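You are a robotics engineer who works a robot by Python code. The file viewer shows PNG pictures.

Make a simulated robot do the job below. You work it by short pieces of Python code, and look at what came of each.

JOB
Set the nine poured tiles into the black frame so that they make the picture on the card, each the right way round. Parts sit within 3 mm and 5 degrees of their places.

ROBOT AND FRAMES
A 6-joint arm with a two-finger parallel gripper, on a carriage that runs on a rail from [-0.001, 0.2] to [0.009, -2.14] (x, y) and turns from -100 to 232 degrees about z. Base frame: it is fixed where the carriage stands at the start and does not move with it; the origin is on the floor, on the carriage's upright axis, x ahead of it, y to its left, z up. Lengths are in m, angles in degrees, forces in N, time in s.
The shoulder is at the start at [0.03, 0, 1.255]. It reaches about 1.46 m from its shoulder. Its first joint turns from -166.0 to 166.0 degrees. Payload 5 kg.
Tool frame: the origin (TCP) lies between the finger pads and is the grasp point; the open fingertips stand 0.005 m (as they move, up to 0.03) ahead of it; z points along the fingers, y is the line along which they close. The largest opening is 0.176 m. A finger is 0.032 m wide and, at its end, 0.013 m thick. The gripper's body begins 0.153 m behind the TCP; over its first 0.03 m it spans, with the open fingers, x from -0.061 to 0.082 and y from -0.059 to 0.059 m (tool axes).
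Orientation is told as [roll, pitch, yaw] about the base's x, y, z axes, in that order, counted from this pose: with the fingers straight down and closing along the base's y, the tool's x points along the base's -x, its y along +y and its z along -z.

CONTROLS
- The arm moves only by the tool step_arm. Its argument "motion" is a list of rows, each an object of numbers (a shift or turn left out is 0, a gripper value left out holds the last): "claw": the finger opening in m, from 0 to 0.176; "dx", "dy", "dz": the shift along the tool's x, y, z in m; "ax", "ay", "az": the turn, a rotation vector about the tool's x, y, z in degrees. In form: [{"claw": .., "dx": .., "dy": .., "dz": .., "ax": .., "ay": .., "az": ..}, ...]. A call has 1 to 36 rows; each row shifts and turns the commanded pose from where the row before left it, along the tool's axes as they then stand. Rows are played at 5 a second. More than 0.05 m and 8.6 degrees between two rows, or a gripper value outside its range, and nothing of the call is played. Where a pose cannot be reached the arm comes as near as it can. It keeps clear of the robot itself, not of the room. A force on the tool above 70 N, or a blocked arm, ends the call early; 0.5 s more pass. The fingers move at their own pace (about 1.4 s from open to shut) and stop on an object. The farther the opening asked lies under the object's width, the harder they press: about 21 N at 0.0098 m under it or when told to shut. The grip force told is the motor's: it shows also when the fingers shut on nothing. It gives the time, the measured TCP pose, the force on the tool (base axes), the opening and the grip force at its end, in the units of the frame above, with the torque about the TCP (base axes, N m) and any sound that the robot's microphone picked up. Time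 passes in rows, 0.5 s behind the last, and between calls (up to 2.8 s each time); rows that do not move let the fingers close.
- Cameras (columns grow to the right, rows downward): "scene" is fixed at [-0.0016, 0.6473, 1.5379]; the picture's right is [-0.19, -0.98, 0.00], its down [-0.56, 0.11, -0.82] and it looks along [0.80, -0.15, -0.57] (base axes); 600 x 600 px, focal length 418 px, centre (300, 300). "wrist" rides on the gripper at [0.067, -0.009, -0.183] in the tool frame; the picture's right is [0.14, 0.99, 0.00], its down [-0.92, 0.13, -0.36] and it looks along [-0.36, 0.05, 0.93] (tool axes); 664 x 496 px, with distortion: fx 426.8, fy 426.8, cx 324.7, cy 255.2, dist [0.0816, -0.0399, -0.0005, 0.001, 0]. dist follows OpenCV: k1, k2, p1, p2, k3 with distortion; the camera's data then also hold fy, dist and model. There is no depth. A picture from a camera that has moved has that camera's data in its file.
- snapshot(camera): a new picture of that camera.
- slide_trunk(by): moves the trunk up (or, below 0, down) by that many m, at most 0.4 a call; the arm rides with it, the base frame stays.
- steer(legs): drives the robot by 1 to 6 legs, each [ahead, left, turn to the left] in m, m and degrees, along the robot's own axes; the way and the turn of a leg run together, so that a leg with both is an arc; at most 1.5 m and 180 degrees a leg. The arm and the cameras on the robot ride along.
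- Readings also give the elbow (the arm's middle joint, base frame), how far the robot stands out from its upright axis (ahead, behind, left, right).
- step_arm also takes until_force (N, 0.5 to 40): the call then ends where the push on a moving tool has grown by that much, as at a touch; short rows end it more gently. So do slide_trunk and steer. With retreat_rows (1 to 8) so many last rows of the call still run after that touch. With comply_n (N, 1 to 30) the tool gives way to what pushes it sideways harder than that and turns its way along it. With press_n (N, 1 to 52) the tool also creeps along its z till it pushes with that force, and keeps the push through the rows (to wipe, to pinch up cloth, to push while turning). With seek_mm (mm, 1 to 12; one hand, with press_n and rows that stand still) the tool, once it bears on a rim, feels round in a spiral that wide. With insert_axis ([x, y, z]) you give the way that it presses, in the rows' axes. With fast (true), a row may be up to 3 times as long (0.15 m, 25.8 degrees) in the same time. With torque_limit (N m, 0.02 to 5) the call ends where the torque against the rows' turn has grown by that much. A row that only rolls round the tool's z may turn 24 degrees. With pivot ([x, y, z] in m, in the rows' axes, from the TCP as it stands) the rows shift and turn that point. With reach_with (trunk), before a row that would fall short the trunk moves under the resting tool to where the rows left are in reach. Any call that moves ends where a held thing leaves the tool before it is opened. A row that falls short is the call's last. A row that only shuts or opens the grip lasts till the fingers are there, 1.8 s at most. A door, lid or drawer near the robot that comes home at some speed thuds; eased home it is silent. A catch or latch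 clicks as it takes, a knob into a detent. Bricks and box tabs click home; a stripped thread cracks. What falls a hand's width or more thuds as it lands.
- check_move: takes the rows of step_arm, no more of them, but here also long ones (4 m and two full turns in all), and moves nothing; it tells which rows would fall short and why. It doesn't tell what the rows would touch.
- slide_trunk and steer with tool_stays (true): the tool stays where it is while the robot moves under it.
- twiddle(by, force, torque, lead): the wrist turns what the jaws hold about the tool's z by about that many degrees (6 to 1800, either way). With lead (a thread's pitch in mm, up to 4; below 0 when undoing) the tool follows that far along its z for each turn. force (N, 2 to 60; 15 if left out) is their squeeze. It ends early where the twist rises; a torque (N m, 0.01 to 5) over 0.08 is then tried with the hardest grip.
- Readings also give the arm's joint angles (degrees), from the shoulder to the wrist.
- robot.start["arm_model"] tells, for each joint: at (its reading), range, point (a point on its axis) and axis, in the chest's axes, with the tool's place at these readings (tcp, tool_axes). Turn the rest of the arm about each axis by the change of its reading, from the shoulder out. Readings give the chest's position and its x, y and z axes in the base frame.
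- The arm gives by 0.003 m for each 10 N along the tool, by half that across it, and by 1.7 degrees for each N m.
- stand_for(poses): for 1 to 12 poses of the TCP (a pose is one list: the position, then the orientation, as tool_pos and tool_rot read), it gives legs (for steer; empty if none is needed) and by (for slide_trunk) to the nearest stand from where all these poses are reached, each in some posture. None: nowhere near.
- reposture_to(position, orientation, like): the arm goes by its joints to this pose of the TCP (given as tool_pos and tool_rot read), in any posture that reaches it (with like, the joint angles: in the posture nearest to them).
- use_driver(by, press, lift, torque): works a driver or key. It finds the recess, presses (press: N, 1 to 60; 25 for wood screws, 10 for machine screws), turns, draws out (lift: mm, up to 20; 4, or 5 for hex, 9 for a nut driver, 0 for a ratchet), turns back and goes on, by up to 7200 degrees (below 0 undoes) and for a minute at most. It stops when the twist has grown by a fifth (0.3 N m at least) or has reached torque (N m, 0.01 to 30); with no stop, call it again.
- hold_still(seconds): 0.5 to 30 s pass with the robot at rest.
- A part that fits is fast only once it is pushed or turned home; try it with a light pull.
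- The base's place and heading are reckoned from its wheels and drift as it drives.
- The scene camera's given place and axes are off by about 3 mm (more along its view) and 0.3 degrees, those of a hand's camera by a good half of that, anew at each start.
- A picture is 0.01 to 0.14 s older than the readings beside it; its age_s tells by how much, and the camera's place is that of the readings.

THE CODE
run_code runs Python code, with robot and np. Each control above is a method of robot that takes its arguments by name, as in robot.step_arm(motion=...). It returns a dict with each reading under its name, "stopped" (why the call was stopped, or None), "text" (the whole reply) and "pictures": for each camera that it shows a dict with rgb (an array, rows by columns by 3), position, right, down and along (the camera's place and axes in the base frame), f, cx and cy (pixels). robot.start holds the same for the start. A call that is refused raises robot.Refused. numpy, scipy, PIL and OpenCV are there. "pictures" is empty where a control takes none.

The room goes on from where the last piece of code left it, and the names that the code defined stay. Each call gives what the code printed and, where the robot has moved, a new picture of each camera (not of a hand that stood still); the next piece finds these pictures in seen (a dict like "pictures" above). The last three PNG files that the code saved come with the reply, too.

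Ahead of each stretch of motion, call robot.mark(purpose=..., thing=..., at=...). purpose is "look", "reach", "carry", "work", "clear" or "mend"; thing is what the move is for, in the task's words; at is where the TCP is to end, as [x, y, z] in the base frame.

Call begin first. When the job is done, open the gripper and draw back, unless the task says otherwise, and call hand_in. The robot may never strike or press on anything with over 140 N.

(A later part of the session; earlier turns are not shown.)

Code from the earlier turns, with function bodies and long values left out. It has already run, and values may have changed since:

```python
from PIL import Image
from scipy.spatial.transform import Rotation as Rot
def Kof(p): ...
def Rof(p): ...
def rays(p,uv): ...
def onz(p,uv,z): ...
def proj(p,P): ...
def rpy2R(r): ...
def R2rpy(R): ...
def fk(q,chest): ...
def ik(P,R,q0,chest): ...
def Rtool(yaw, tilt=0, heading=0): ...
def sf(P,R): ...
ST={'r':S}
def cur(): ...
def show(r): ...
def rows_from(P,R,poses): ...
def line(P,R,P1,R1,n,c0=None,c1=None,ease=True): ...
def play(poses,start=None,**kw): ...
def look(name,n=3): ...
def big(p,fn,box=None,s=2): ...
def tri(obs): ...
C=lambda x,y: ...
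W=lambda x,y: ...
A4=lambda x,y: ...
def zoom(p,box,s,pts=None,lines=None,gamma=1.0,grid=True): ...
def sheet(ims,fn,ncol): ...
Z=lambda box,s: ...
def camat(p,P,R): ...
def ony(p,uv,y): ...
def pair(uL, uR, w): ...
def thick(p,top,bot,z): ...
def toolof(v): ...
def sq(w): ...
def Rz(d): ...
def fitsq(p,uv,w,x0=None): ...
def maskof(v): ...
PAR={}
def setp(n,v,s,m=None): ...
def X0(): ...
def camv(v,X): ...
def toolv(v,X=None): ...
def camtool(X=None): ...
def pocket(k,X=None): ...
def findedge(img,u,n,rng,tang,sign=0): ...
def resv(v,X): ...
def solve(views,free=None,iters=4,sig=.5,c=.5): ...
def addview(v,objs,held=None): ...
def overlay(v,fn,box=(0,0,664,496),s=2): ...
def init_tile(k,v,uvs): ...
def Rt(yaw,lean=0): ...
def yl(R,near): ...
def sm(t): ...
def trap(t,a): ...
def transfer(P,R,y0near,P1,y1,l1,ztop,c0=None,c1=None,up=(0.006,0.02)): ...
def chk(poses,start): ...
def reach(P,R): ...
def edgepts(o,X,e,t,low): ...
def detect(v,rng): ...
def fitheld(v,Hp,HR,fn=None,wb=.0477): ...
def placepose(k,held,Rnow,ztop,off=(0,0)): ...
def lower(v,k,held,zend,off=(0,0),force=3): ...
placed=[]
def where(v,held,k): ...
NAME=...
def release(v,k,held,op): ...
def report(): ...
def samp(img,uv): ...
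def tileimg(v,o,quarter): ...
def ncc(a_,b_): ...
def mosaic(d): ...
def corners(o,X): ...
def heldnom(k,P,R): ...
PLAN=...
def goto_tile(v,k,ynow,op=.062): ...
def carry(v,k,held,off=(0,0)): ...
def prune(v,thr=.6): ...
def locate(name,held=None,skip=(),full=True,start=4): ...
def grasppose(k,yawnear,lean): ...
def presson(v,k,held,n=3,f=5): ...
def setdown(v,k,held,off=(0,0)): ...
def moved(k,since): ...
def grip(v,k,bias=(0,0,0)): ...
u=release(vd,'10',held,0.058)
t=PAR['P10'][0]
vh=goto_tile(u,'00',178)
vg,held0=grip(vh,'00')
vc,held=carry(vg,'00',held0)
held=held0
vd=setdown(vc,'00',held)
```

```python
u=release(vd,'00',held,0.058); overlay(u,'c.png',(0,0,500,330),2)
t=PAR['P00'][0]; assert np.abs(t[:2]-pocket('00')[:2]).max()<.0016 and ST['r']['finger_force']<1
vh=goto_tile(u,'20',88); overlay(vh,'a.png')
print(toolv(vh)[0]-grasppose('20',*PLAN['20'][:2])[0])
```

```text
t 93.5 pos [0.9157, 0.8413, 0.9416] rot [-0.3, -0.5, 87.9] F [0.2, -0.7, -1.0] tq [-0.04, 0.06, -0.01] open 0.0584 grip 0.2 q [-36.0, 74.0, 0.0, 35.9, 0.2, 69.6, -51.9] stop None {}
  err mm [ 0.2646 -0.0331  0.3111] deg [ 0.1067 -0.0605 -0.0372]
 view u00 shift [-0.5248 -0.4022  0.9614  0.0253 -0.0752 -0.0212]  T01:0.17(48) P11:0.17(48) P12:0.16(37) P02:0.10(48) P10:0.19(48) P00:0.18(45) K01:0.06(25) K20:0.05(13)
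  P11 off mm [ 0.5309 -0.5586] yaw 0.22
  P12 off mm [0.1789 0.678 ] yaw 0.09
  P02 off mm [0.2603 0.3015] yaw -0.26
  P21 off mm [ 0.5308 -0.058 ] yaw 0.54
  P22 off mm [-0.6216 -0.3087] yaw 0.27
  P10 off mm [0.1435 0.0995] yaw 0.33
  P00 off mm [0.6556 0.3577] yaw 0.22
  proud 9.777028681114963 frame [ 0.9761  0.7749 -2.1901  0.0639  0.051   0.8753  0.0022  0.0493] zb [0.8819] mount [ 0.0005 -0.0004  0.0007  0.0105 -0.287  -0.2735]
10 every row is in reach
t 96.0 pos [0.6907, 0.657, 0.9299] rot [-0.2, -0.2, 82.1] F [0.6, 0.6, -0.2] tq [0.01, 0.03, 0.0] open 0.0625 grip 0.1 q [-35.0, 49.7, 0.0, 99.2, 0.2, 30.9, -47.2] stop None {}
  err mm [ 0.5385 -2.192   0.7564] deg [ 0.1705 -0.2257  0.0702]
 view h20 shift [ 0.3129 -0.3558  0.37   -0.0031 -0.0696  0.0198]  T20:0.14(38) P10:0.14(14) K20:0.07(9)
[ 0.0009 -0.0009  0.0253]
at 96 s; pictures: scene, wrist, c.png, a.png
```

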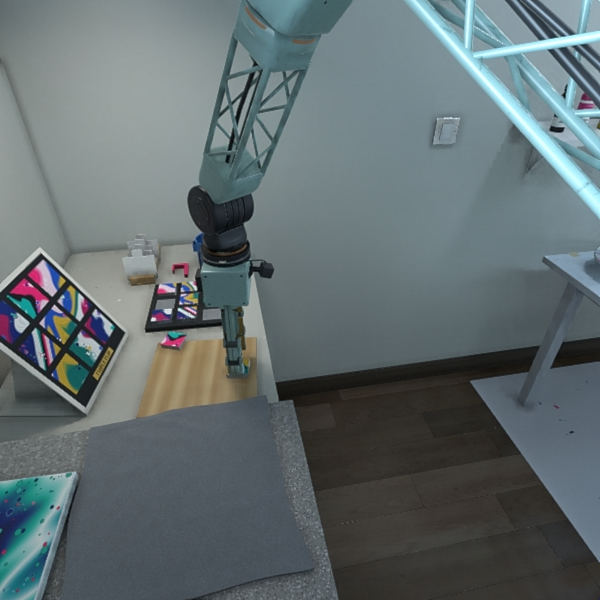

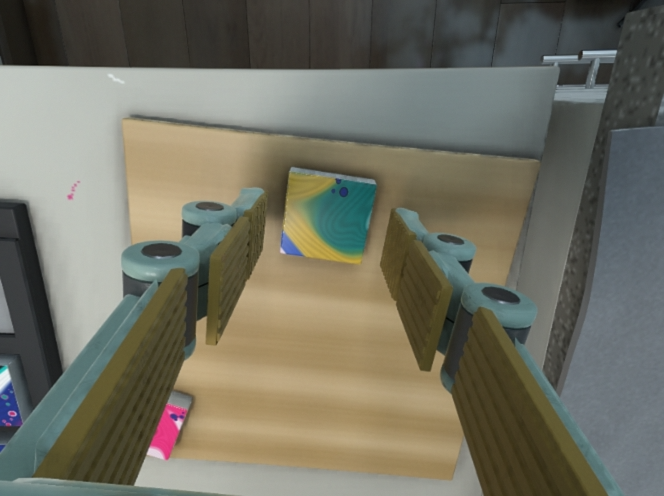

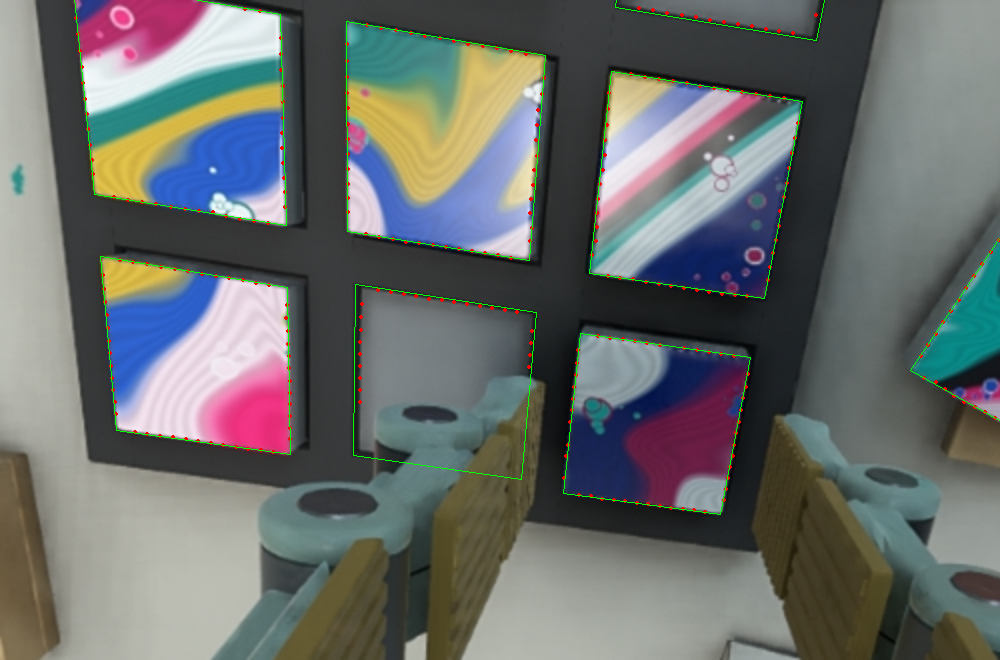

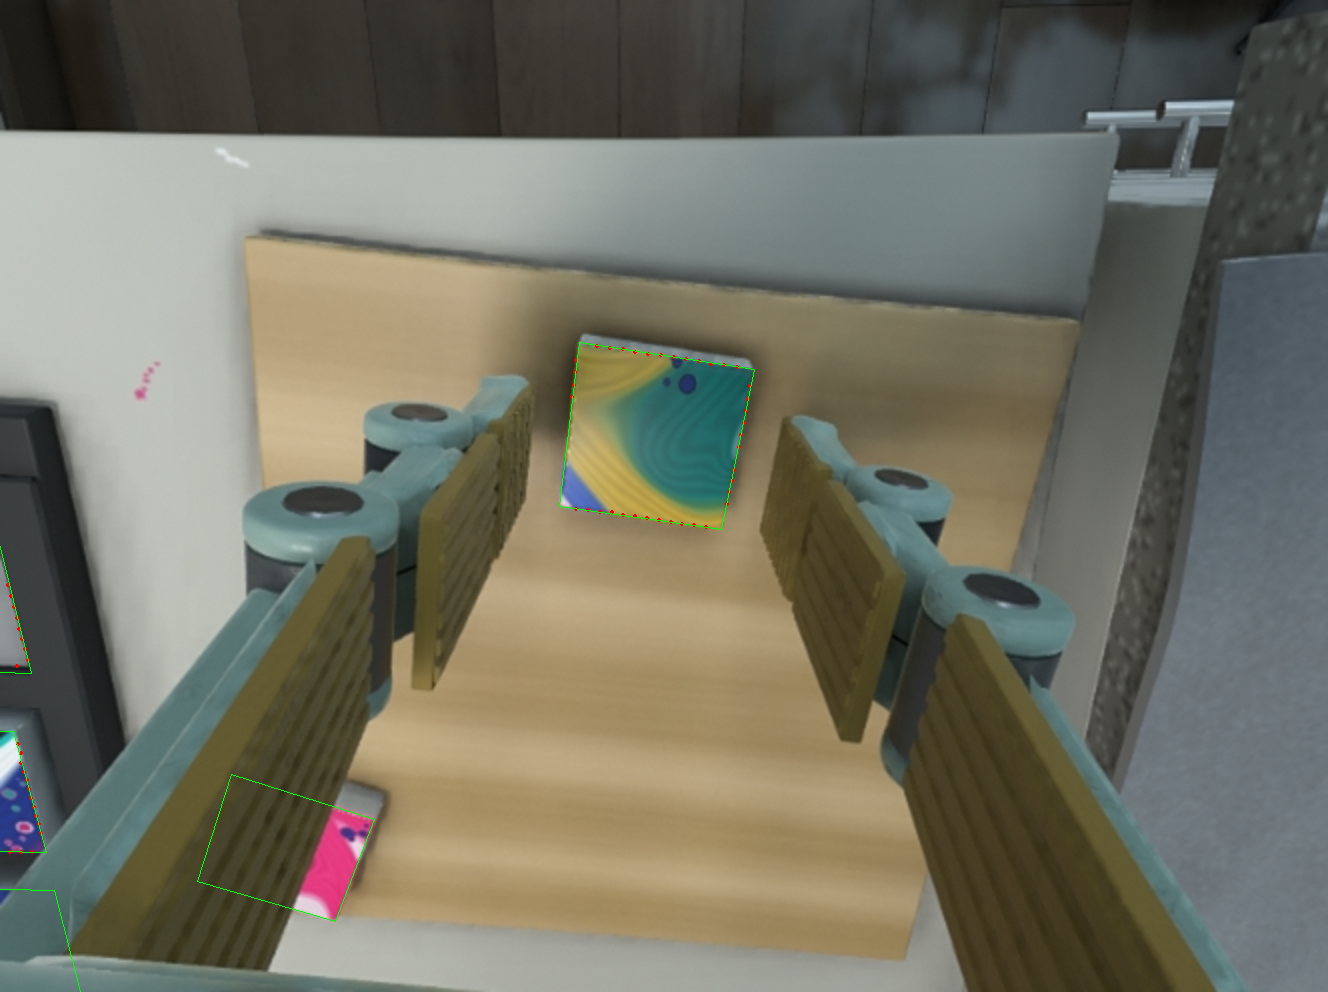

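```python
vg,held0=grip(vh,'20'); Image.open('b.png').save('c.png')
assert 0.046<ST['r']['opening']<0.0490
vc,held=carry(vg,'20',held0,off=(0,-.0004)); where(vc,held0,'20')
```

```text
t 97.9 pos [0.6888, 0.6591, 0.9027] rot [0.1, 0.5, 82.0] F [0.5, -0.5, -0.1] tq [0.01, 0.0, 0.03] open 0.048 grip 14.3 q [-35.3, 51.8, 0.0, 98.6, -0.5, 30.1, -46.3] stop None {}
  err mm [-1.3341 -0.1244 -1.4228] deg [-0.4813  0.1684 -0.0593]
 view g20 shift [0. 0. 0. 0. 0. 0.] 
 tool-target mm [-0.2766  1.3954 -0.3621]
 held: change [-0.0894  1.1792  0.052 ] [-0.1151  0.0741  0.9663] n 76 med 0.21
 held [-0.026   0.2477 21.7822]
15 every row is in reach
t 101.4 pos [0.9084, 0.7123, 0.9254] rot [-0.2, 0.4, 177.3] F [-0.3, 0.1, -1.0] tq [0.0, -0.04, 0.0] open 0.048 grip 14.2 q [-30.4, 64.7, 0.0, 60.4, -0.1, 54.4, -146.8] stop None {}
  err mm [-1.3177 -1.0968 -1.6626] deg [ 0.1989 -0.0266  0.1056]
 view c20 shift [ 0.4827 -1.0379  0.0941 -0.0262 -0.0257 -0.1725]  P11:0.19(48) P21:0.31(48) P22:0.19(4) P10:0.14(26) P00:0.06(48) K01:0.17(36)
 held: change [ 0.0171 -0.0593  0.4661] [ 0.0998 -0.0092 -0.1805] n 76 med 0.12
 tile - pocket mm [-0.6424 -1.9371 29.8338] rot [-0.0098 -0.4012 89.8234] tool [0.9089 0.7117 0.9265]
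 tile - pocket mm [-0.7012 -1.9488 29.3674] rot [-0.1109 -0.3917 90.0039] tool [0.9089 0.7117 0.9265]
at 101 s; pictures: scene, wrist, c.png, b.png, a.png
```

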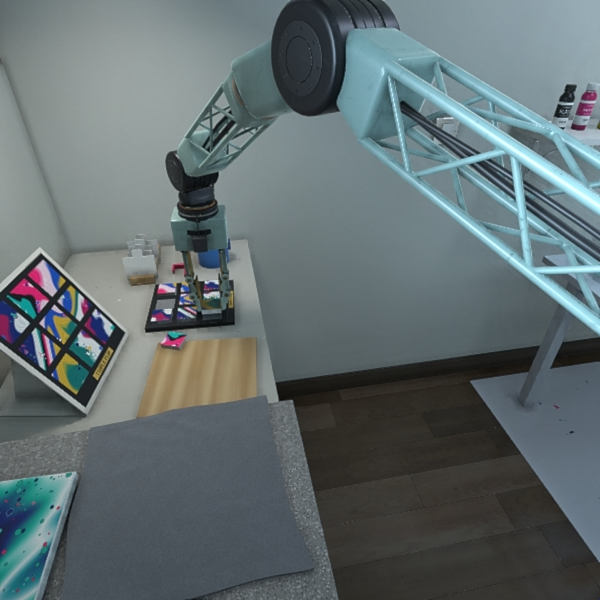

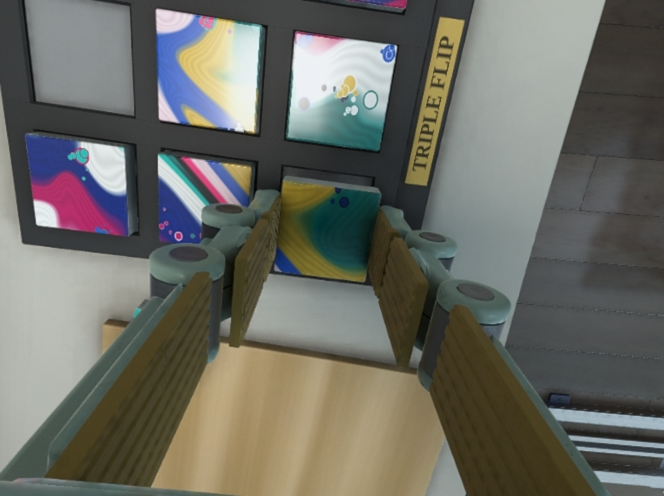

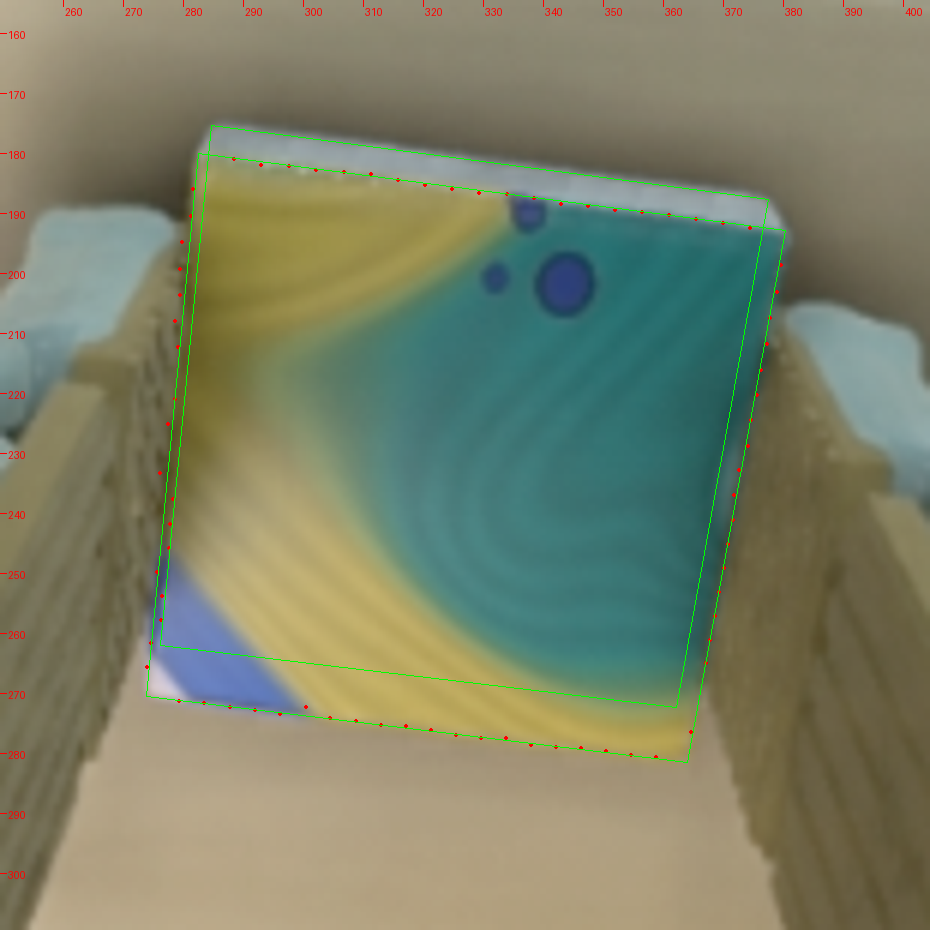

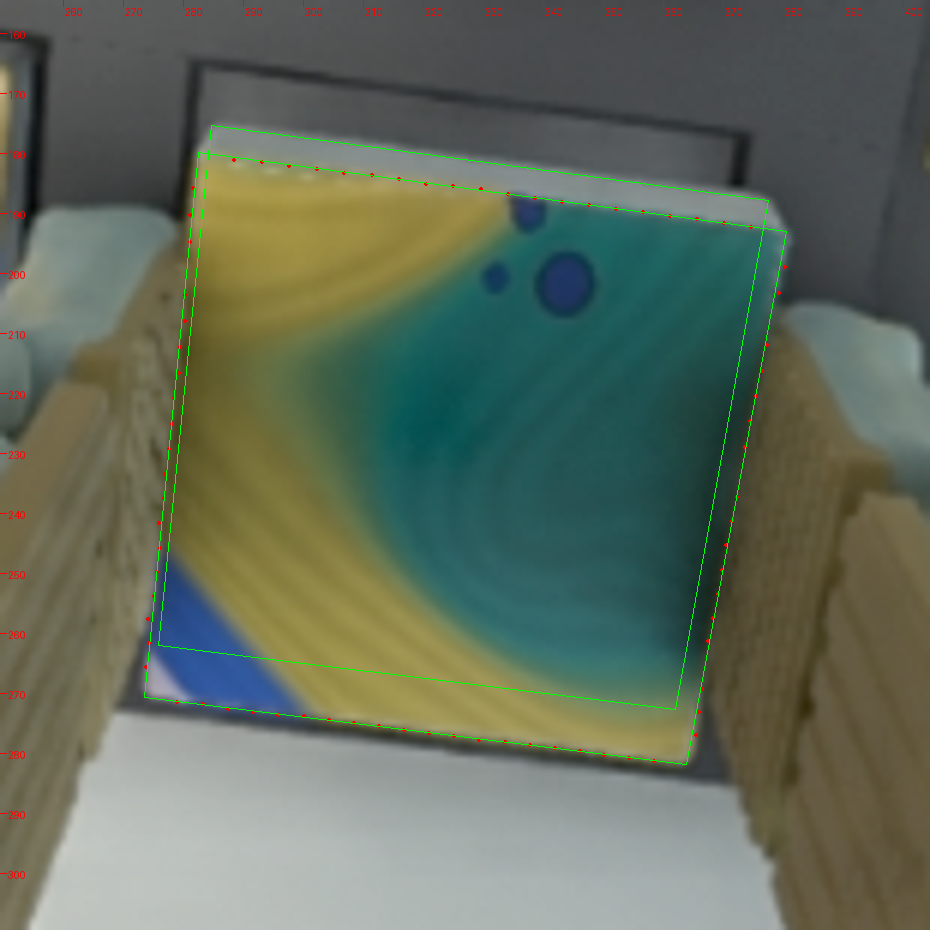

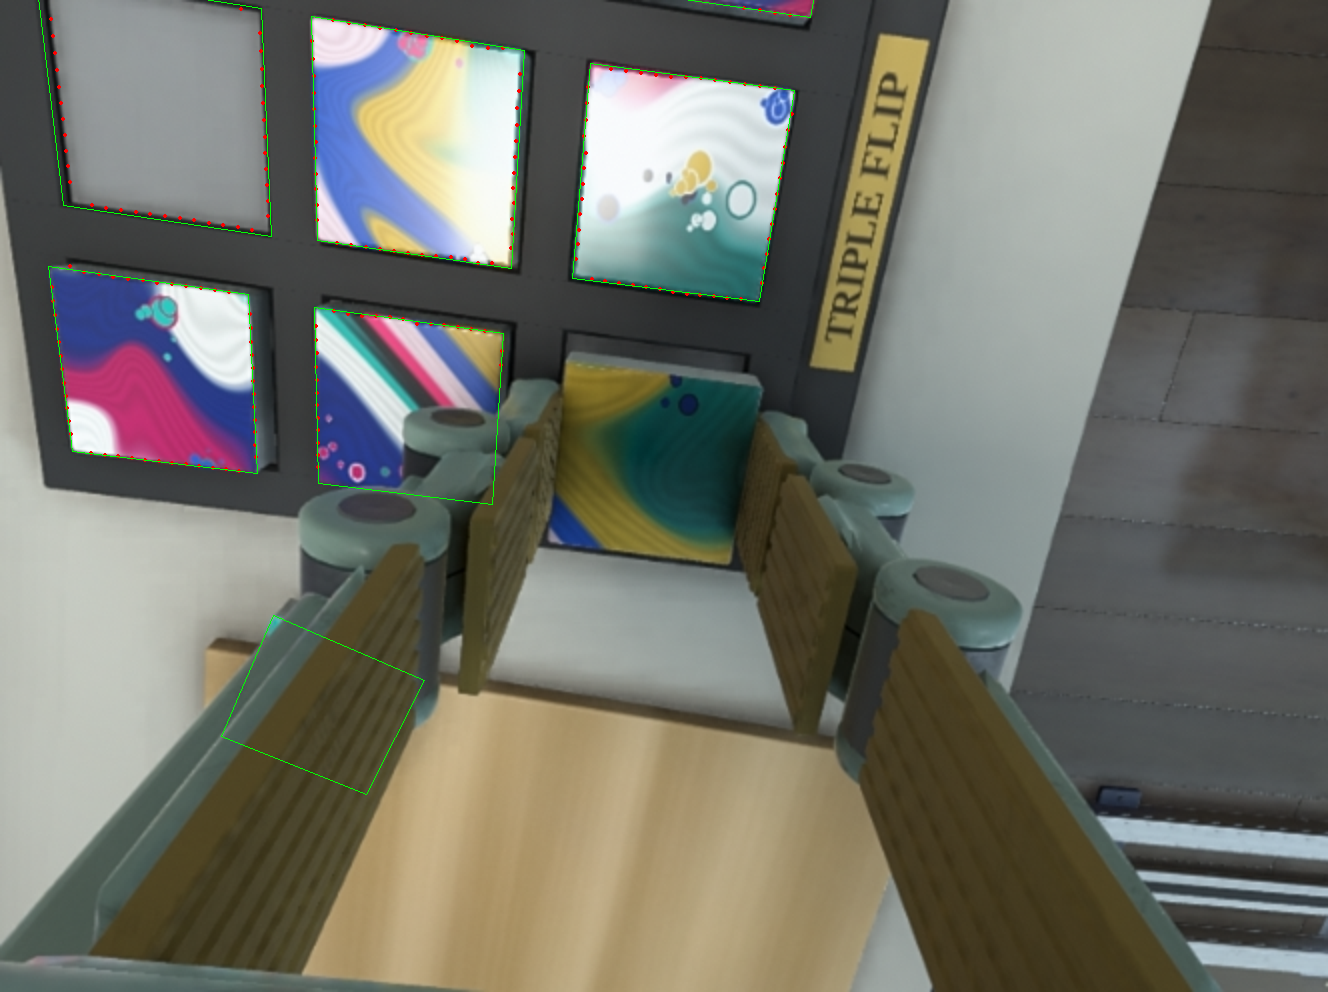

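```python
vd=setdown(vc,'20',held,off=(0,-.0004))
```

```text
t 103.1 pos [0.91, 0.7144, 0.9062] rot [-0.1, 0.5, 177.2] F [0.9, 0.9, 3.2] tq [-0.08, 0.1, 0.0] open 0.048 grip 14.2 q [-30.6, 66.1, 0.0, 59.7, -0.2, 53.7, -146.5] stop None {}
  err mm [0.4196 0.9895 1.544 ] deg [ 0.2664 -0.0297 -0.179 ]
 view d20 shift [-0.7238  0.2389  0.6358  0.0648  0.0094  0.0221]  P11:0.35(46) P21:0.20(48) P10:0.18(25) P00:0.07(45) K01:0.49(31)
 tile - pocket mm [ 0.0307  0.4162 10.1311] rot [ 0.0106 -0.2043 89.9244] tool [0.9096 0.7142 0.9066]
at 103 s; pictures: scene, wrist, b.png
```

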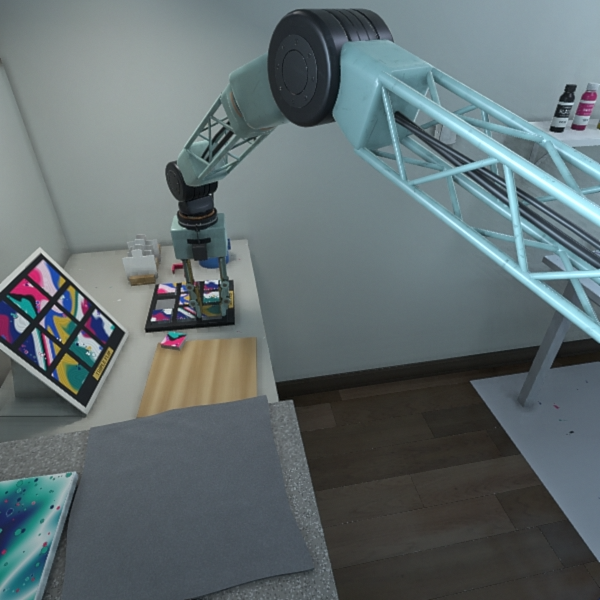

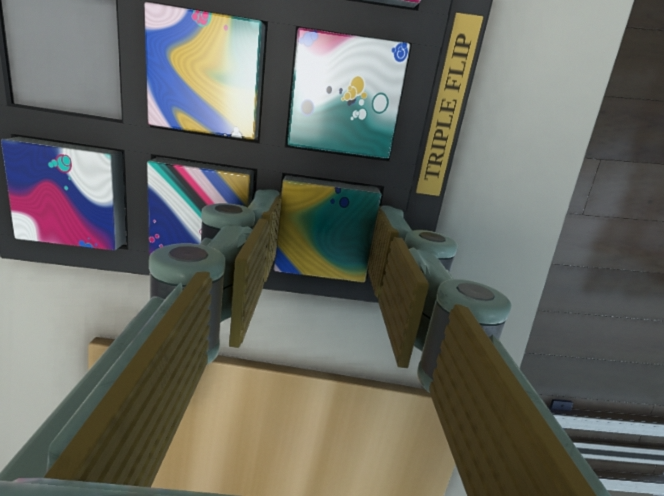

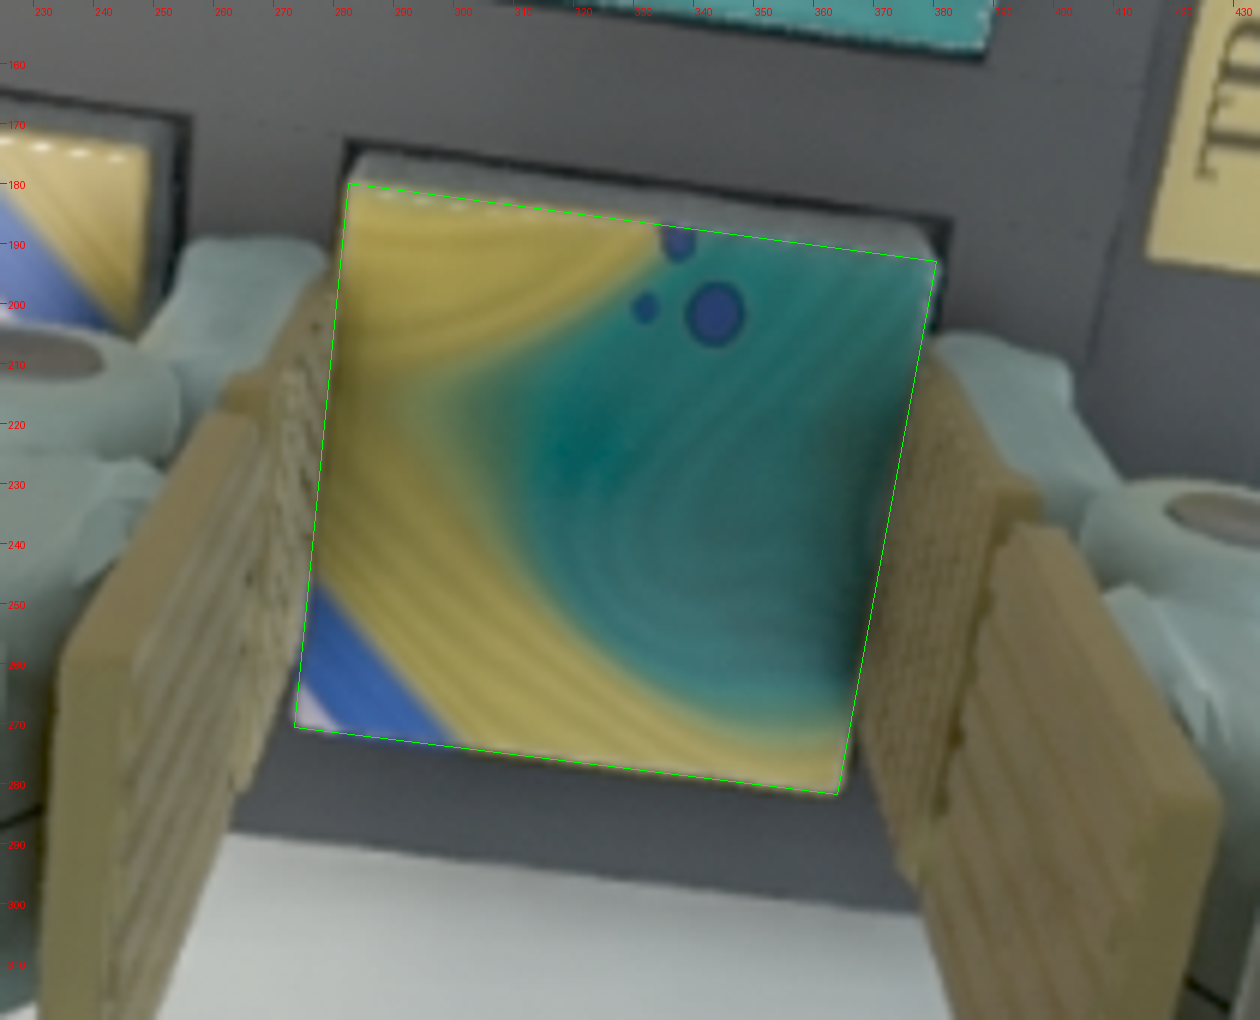

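```python
def release(v,k,held,op,side=(0,0,0)):
    st=toolv(v); p=st[0]+st[1]@held[0]; y=Rot.from_matrix(st[1]@held[1]).as_euler('xyz',degrees=True)[2]
    end=st[0]+[0,0,.035]+side
    robot.mark(purpose='clear',thing=NAME[k],at=[float(x) for x in end])
    r=play([(st[0],st[1],op)]+[(st[0]+[0,0,h]+side,st[1],None) for h in (.004,.015,.035)],start=st)
    setp('P'+k,[p[0],p[1],(y+45)%90-45,0],np.array([.003,.003,3,.0001])); placed.append(k)
    u=locate('u'+k); report(); return u
u=release(vd,'20',held,0.0512,side=(0,-.0007,0)); overlay(u,'c.png',(0,0,500,330),2)
t=PAR['P20'][0]; assert np.abs(t[:2]-pocket('20')[:2]).max()<.0016 and ST['r']['finger_force']<1
vh=goto_tile(u,'01',178); overlay(vh,'a.png')
print(toolv(vh)[0]-grasppose('01',*PLAN['01'][:2])[0])
```

```text
t 105.1 pos [0.9107, 0.7131, 0.9387] rot [0.0, 0.5, 177.2] F [0.7, 0.8, -0.2] tq [0.01, 0.03, -0.01] open 0.0512 grip 0.1 q [-30.6, 64.2, 0.0, 59.8, -0.3, 55.6, -146.5] stop None {}
  err mm [ 1.0586 -0.3525 -2.8841] deg [-0.0381 -0.0275 -0.1076]
 view u20 shift [ 0.7258 -0.8539  0.0893  0.0091 -0.0832  0.0154]  P11:0.34(48) P21:0.25(48) P22:0.46(10) P10:0.27(26) P00:0.07(48) P20:0.08(38) K01:0.30(42)
  P11 off mm [ 0.5469 -0.5652] yaw 0.21
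  P12 off mm [0.1604 0.6693] yaw 0.09
  P02 off mm [0.2472 0.2708] yaw -0.26
  P21 off mm [ 0.5234 -0.0788] yaw 0.59
  P22 off mm [-0.6476 -0.3164] yaw 0.25
  P10 off mm [0.1532 0.089 ] yaw 0.28
  P00 off mm [0.6498 0.3363] yaw 0.25
  P20 off mm [0.2177 0.2113] yaw -0.04
  proud 10.014631757495728 frame [ 0.9761  0.7749 -2.1876  0.0639  0.0505  0.8752  0.002   0.0494] zb [0.882] mount [ 0.0005 -0.0004  0.0005  0.0248 -0.2842 -0.2662]
5 every row is in reach
t 106.5 pos [0.8163, 0.8036, 0.9297] rot [0.2, -11.0, 158.2] F [-0.3, 0.7, -0.1] tq [-0.05, -0.04, 0.0] open 0.0625 grip 0.0 q [-34.8, 65.9, 0.0, 57.5, 10.2, 63.2, -128.5] stop None {}
  err mm [ 1.1439 -0.7068 -0.5925] deg [-0.1821  0.0733  0.2674]
 view h01 shift [ 0.13    0.3494 -0.5462  0.008   0.0349 -0.0294]  T01:0.22(40) P10:0.19(19) P00:0.17(26) P20:0.09(9)
[-0.0004  0.0002  0.0254]
at 106 s; pictures: scene, wrist, c.png, a.png
```

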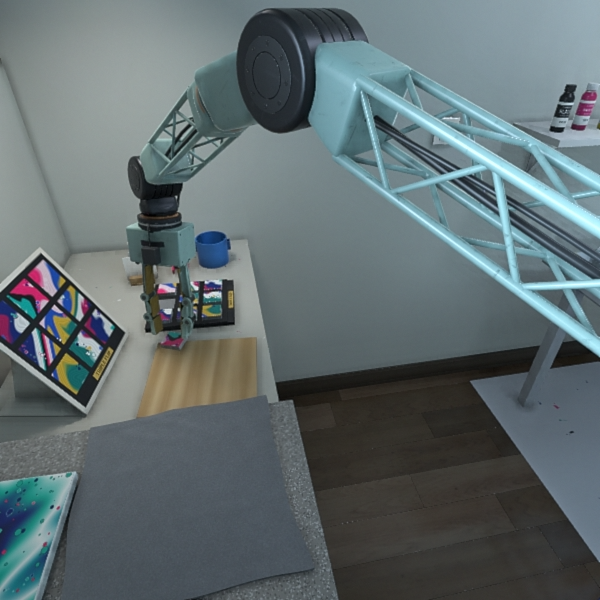

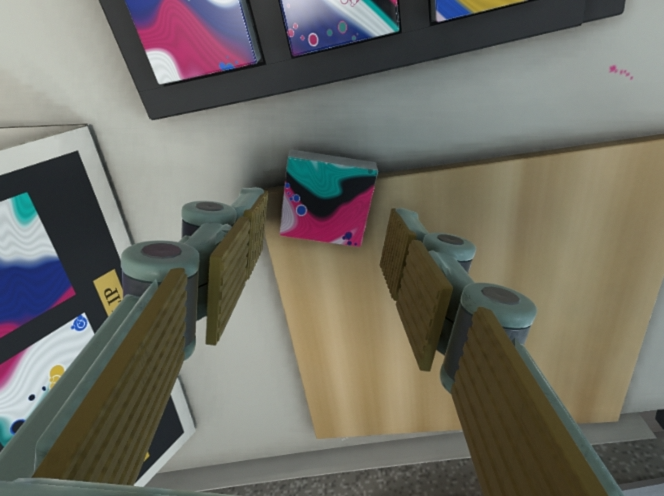

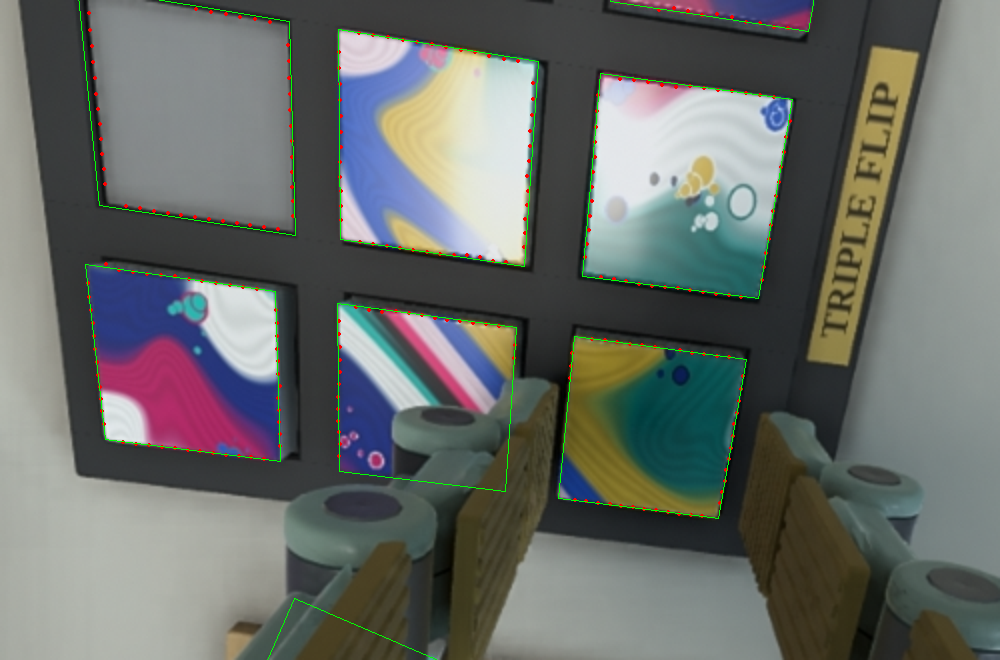

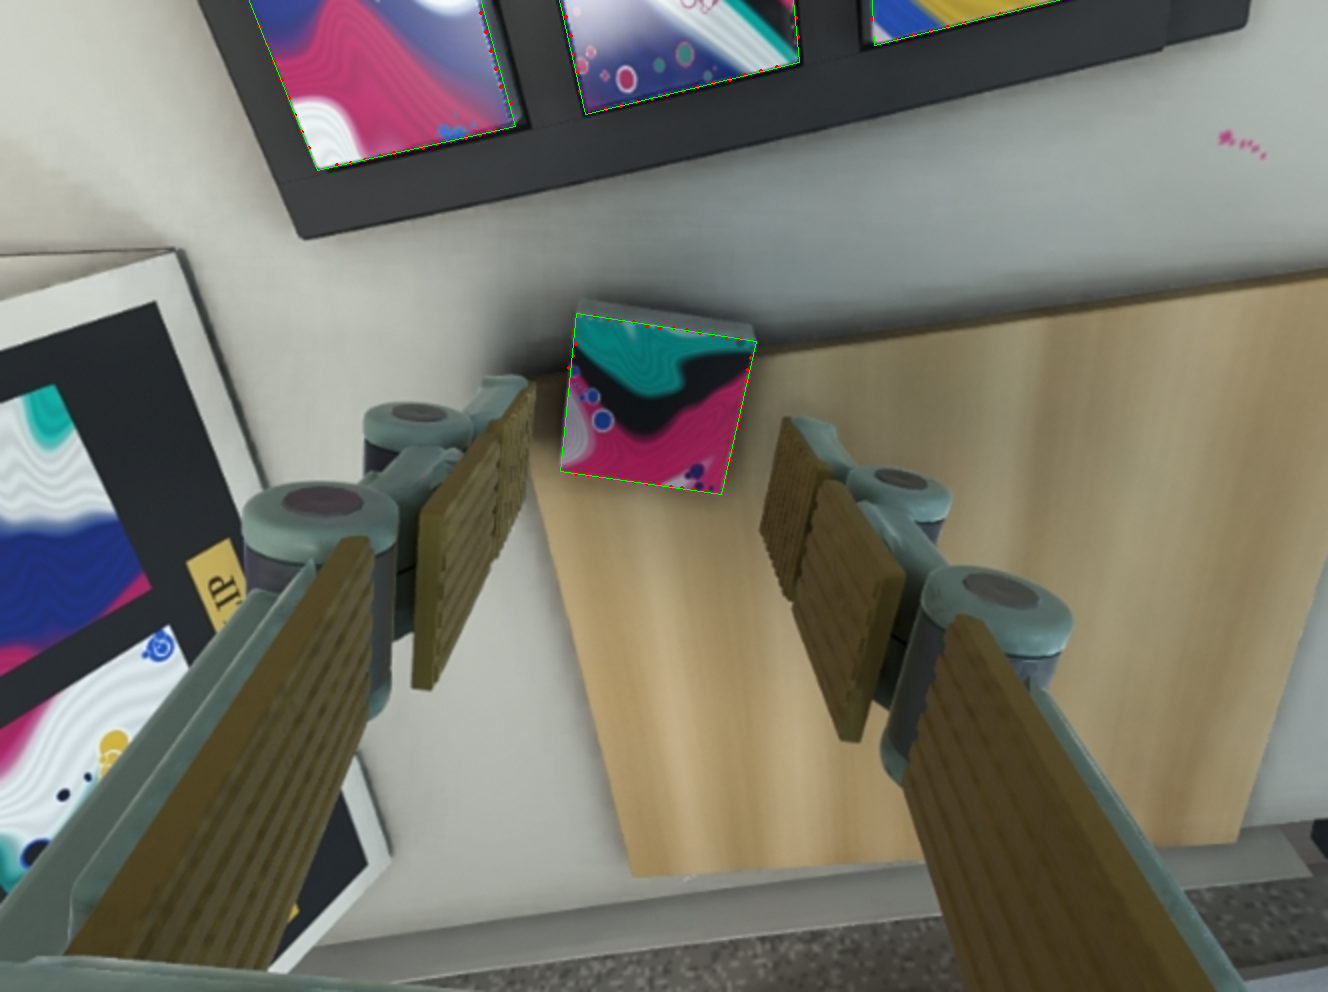

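```python
vg,held0=grip(vh,'01'); Image.open('b.png').save('c.png')
assert 0.046<ST['r']['opening']<0.0490
vc,held=carry(vg,'01',held0); where(vc,held0,'01')
```

```text
t 108.9 pos [0.8154, 0.8037, 0.9058] rot [0.1, -11.1, 158.1] F [0.5, 0.3, -0.5] tq [0.02, -0.04, -0.02] open 0.0479 grip 14.6 q [-34.6, 67.5, 0.0, 57.2, 10.6, 62.1, -129.0] stop None {}
  err mm [ 0.2361 -0.5754  0.4823] deg [-0.0536  0.1294  0.1445]
 view g01 shift [ 0.4206  0.1249 -0.248   0.0096 -0.0217  0.0066]  P10:0.19(21) P00:0.11(27) P20:0.06(13)
 tool-target mm [ 0.7058 -0.8058  0.2426]
 held: change [-0.169  -0.0547  0.0709] [-0.0076 -0.622   0.697 ] n 71 med 0.23
 held [ 1.7605  0.2446 23.4617]
23 every row is in reach
t 113.9 pos [0.9761, 0.8378, 0.9283] rot [0.1, -12.2, -2.3] F [0.1, -0.2, -0.5] tq [0.01, 0.01, -0.03] open 0.0479 grip 14.2 q [-36.4, 73.8, 0.0, 38.7, -8.8, 58.0, 42.7] stop None {}
  err mm [ 0.7297 -0.8413 -0.3001] deg [ 0.0858 -0.3007  0.0288]
 view c01 shift [-0.3735  0.2177  0.429   0.0285  0.034  -0.0345]  P11:0.11(31) P02:0.18(34) P21:0.15(48) P22:0.20(44) P10:0.12(40) P00:0.28(48) P20:0.12(27)
 held: change [ 0.0561 -0.0367 -0.0166] [-0.0024  0.9371  0.0085] n 77 med 0.19
 tile - pocket mm [-0.0345 -0.4468 29.853 ] rot [  -0.1135    1.1755 -179.8955] tool [0.9753 0.8381 0.9285]
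 tile - pocket mm [ 0.0202 -0.4856 29.8697] rot [  -0.1112    0.2384 -179.9022] tool [0.9753 0.8381 0.9285]
at 114 s; pictures: scene, wrist, c.png, b.png, a.png
```

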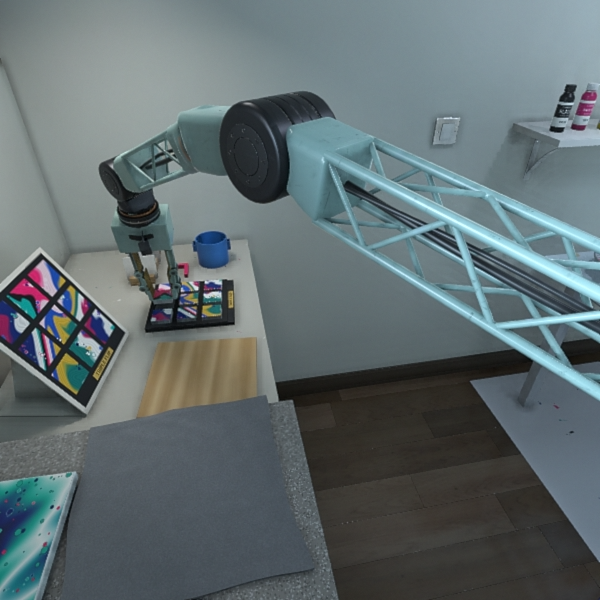

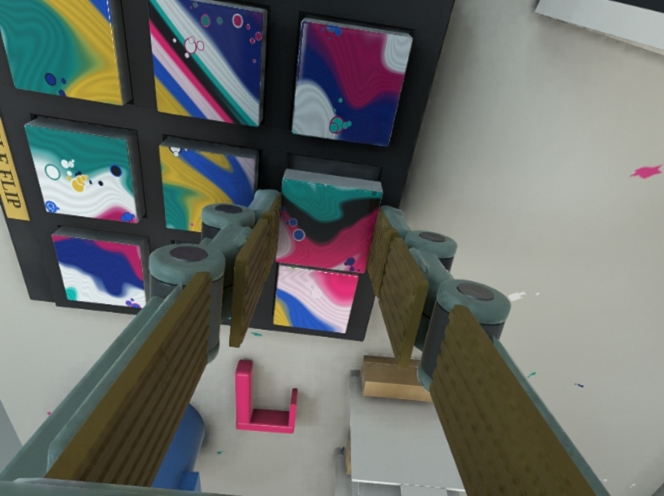

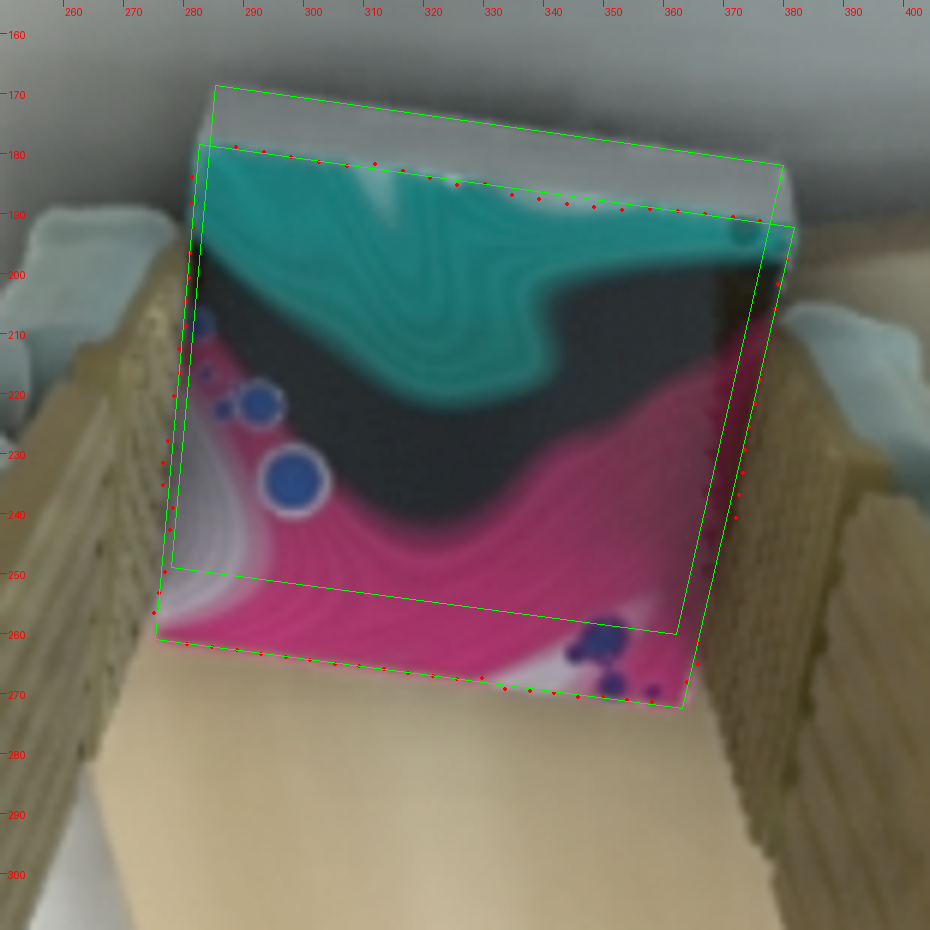

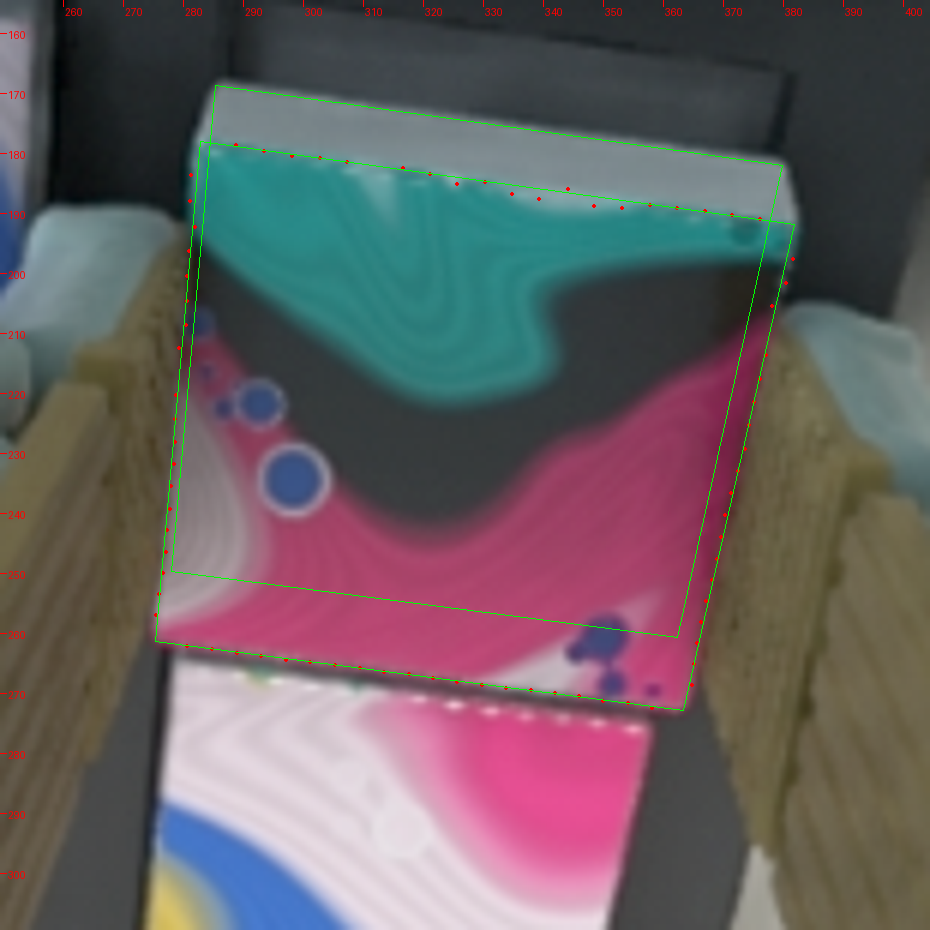

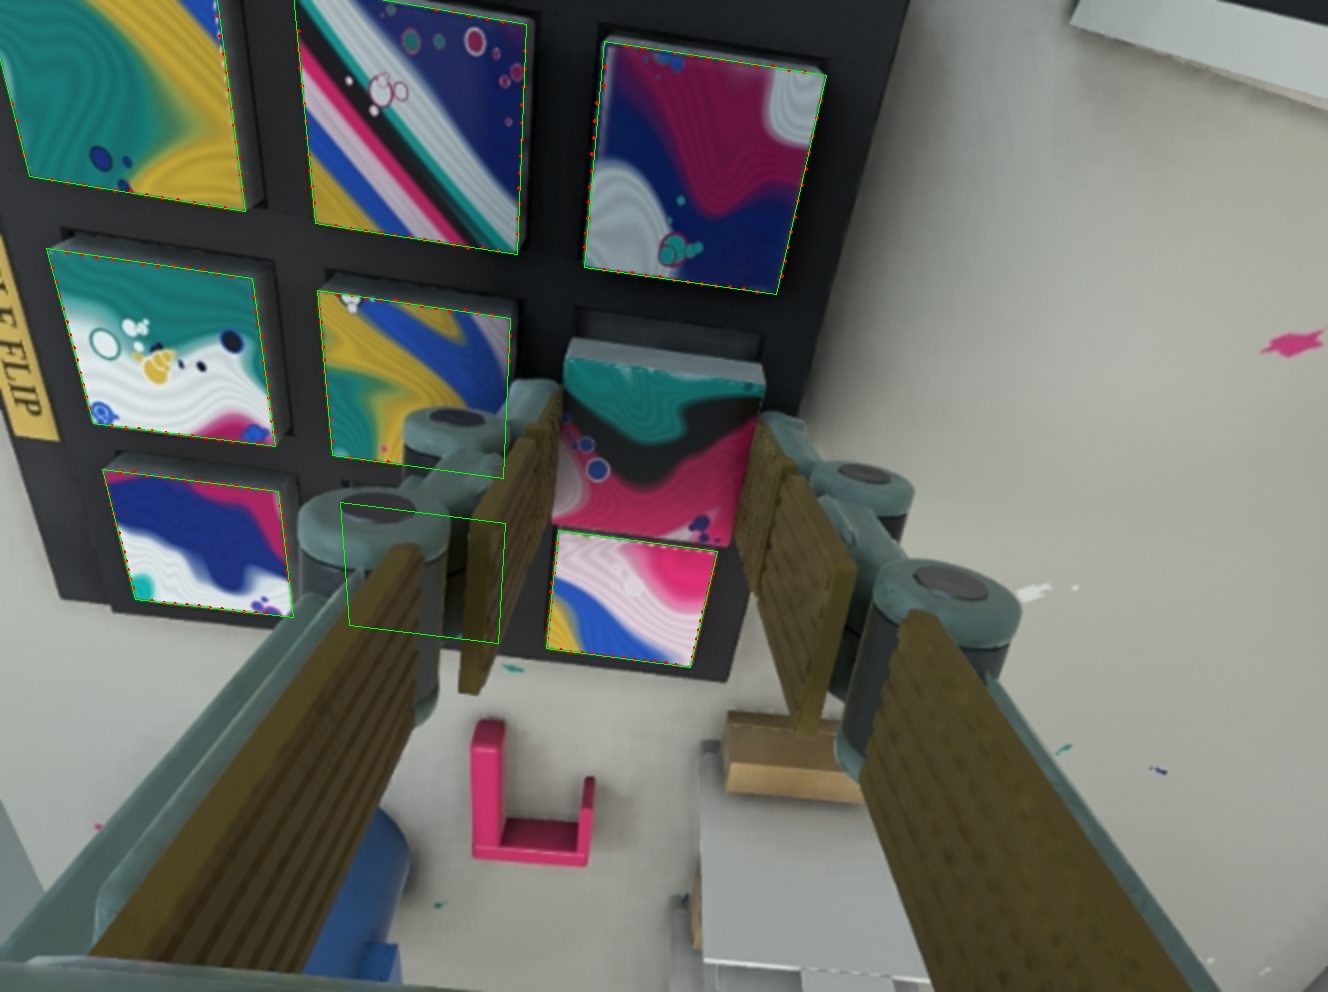

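```python
held=((held0[0]+held[0])/2,Rot.from_matrix([held0[1],held[1]]).mean().as_matrix()); vd=setdown(vc,'01',held)
```

```text
t 115.7 pos [0.9753, 0.8395, 0.9083] rot [-0.2, -11.2, -2.7] F [0.2, 0.6, 3.1] tq [-0.05, 0.05, 0.03] open 0.0479 grip 14.3 q [-36.3, 76.2, 0.0, 35.4, -8.2, 60.1, 42.6] stop None {}
  err mm [-0.3067  0.907   1.6222] deg [-0.2806  0.247  -0.4225]
 view d01 shift [-0.4704 -0.7261  0.1021 -0.0174  0.0389 -0.0077]  P11:0.13(26) P02:0.13(48) P21:0.14(47) P22:0.20(42) P10:0.22(39) P00:0.21(48) P20:0.13(22)
 tile - pocket mm [-0.1444  0.0139 11.2461] rot [  0.269   -0.4084 179.6594] tool [0.9757 0.8388 0.9099]
at 116 s; pictures: scene, wrist, b.png
```

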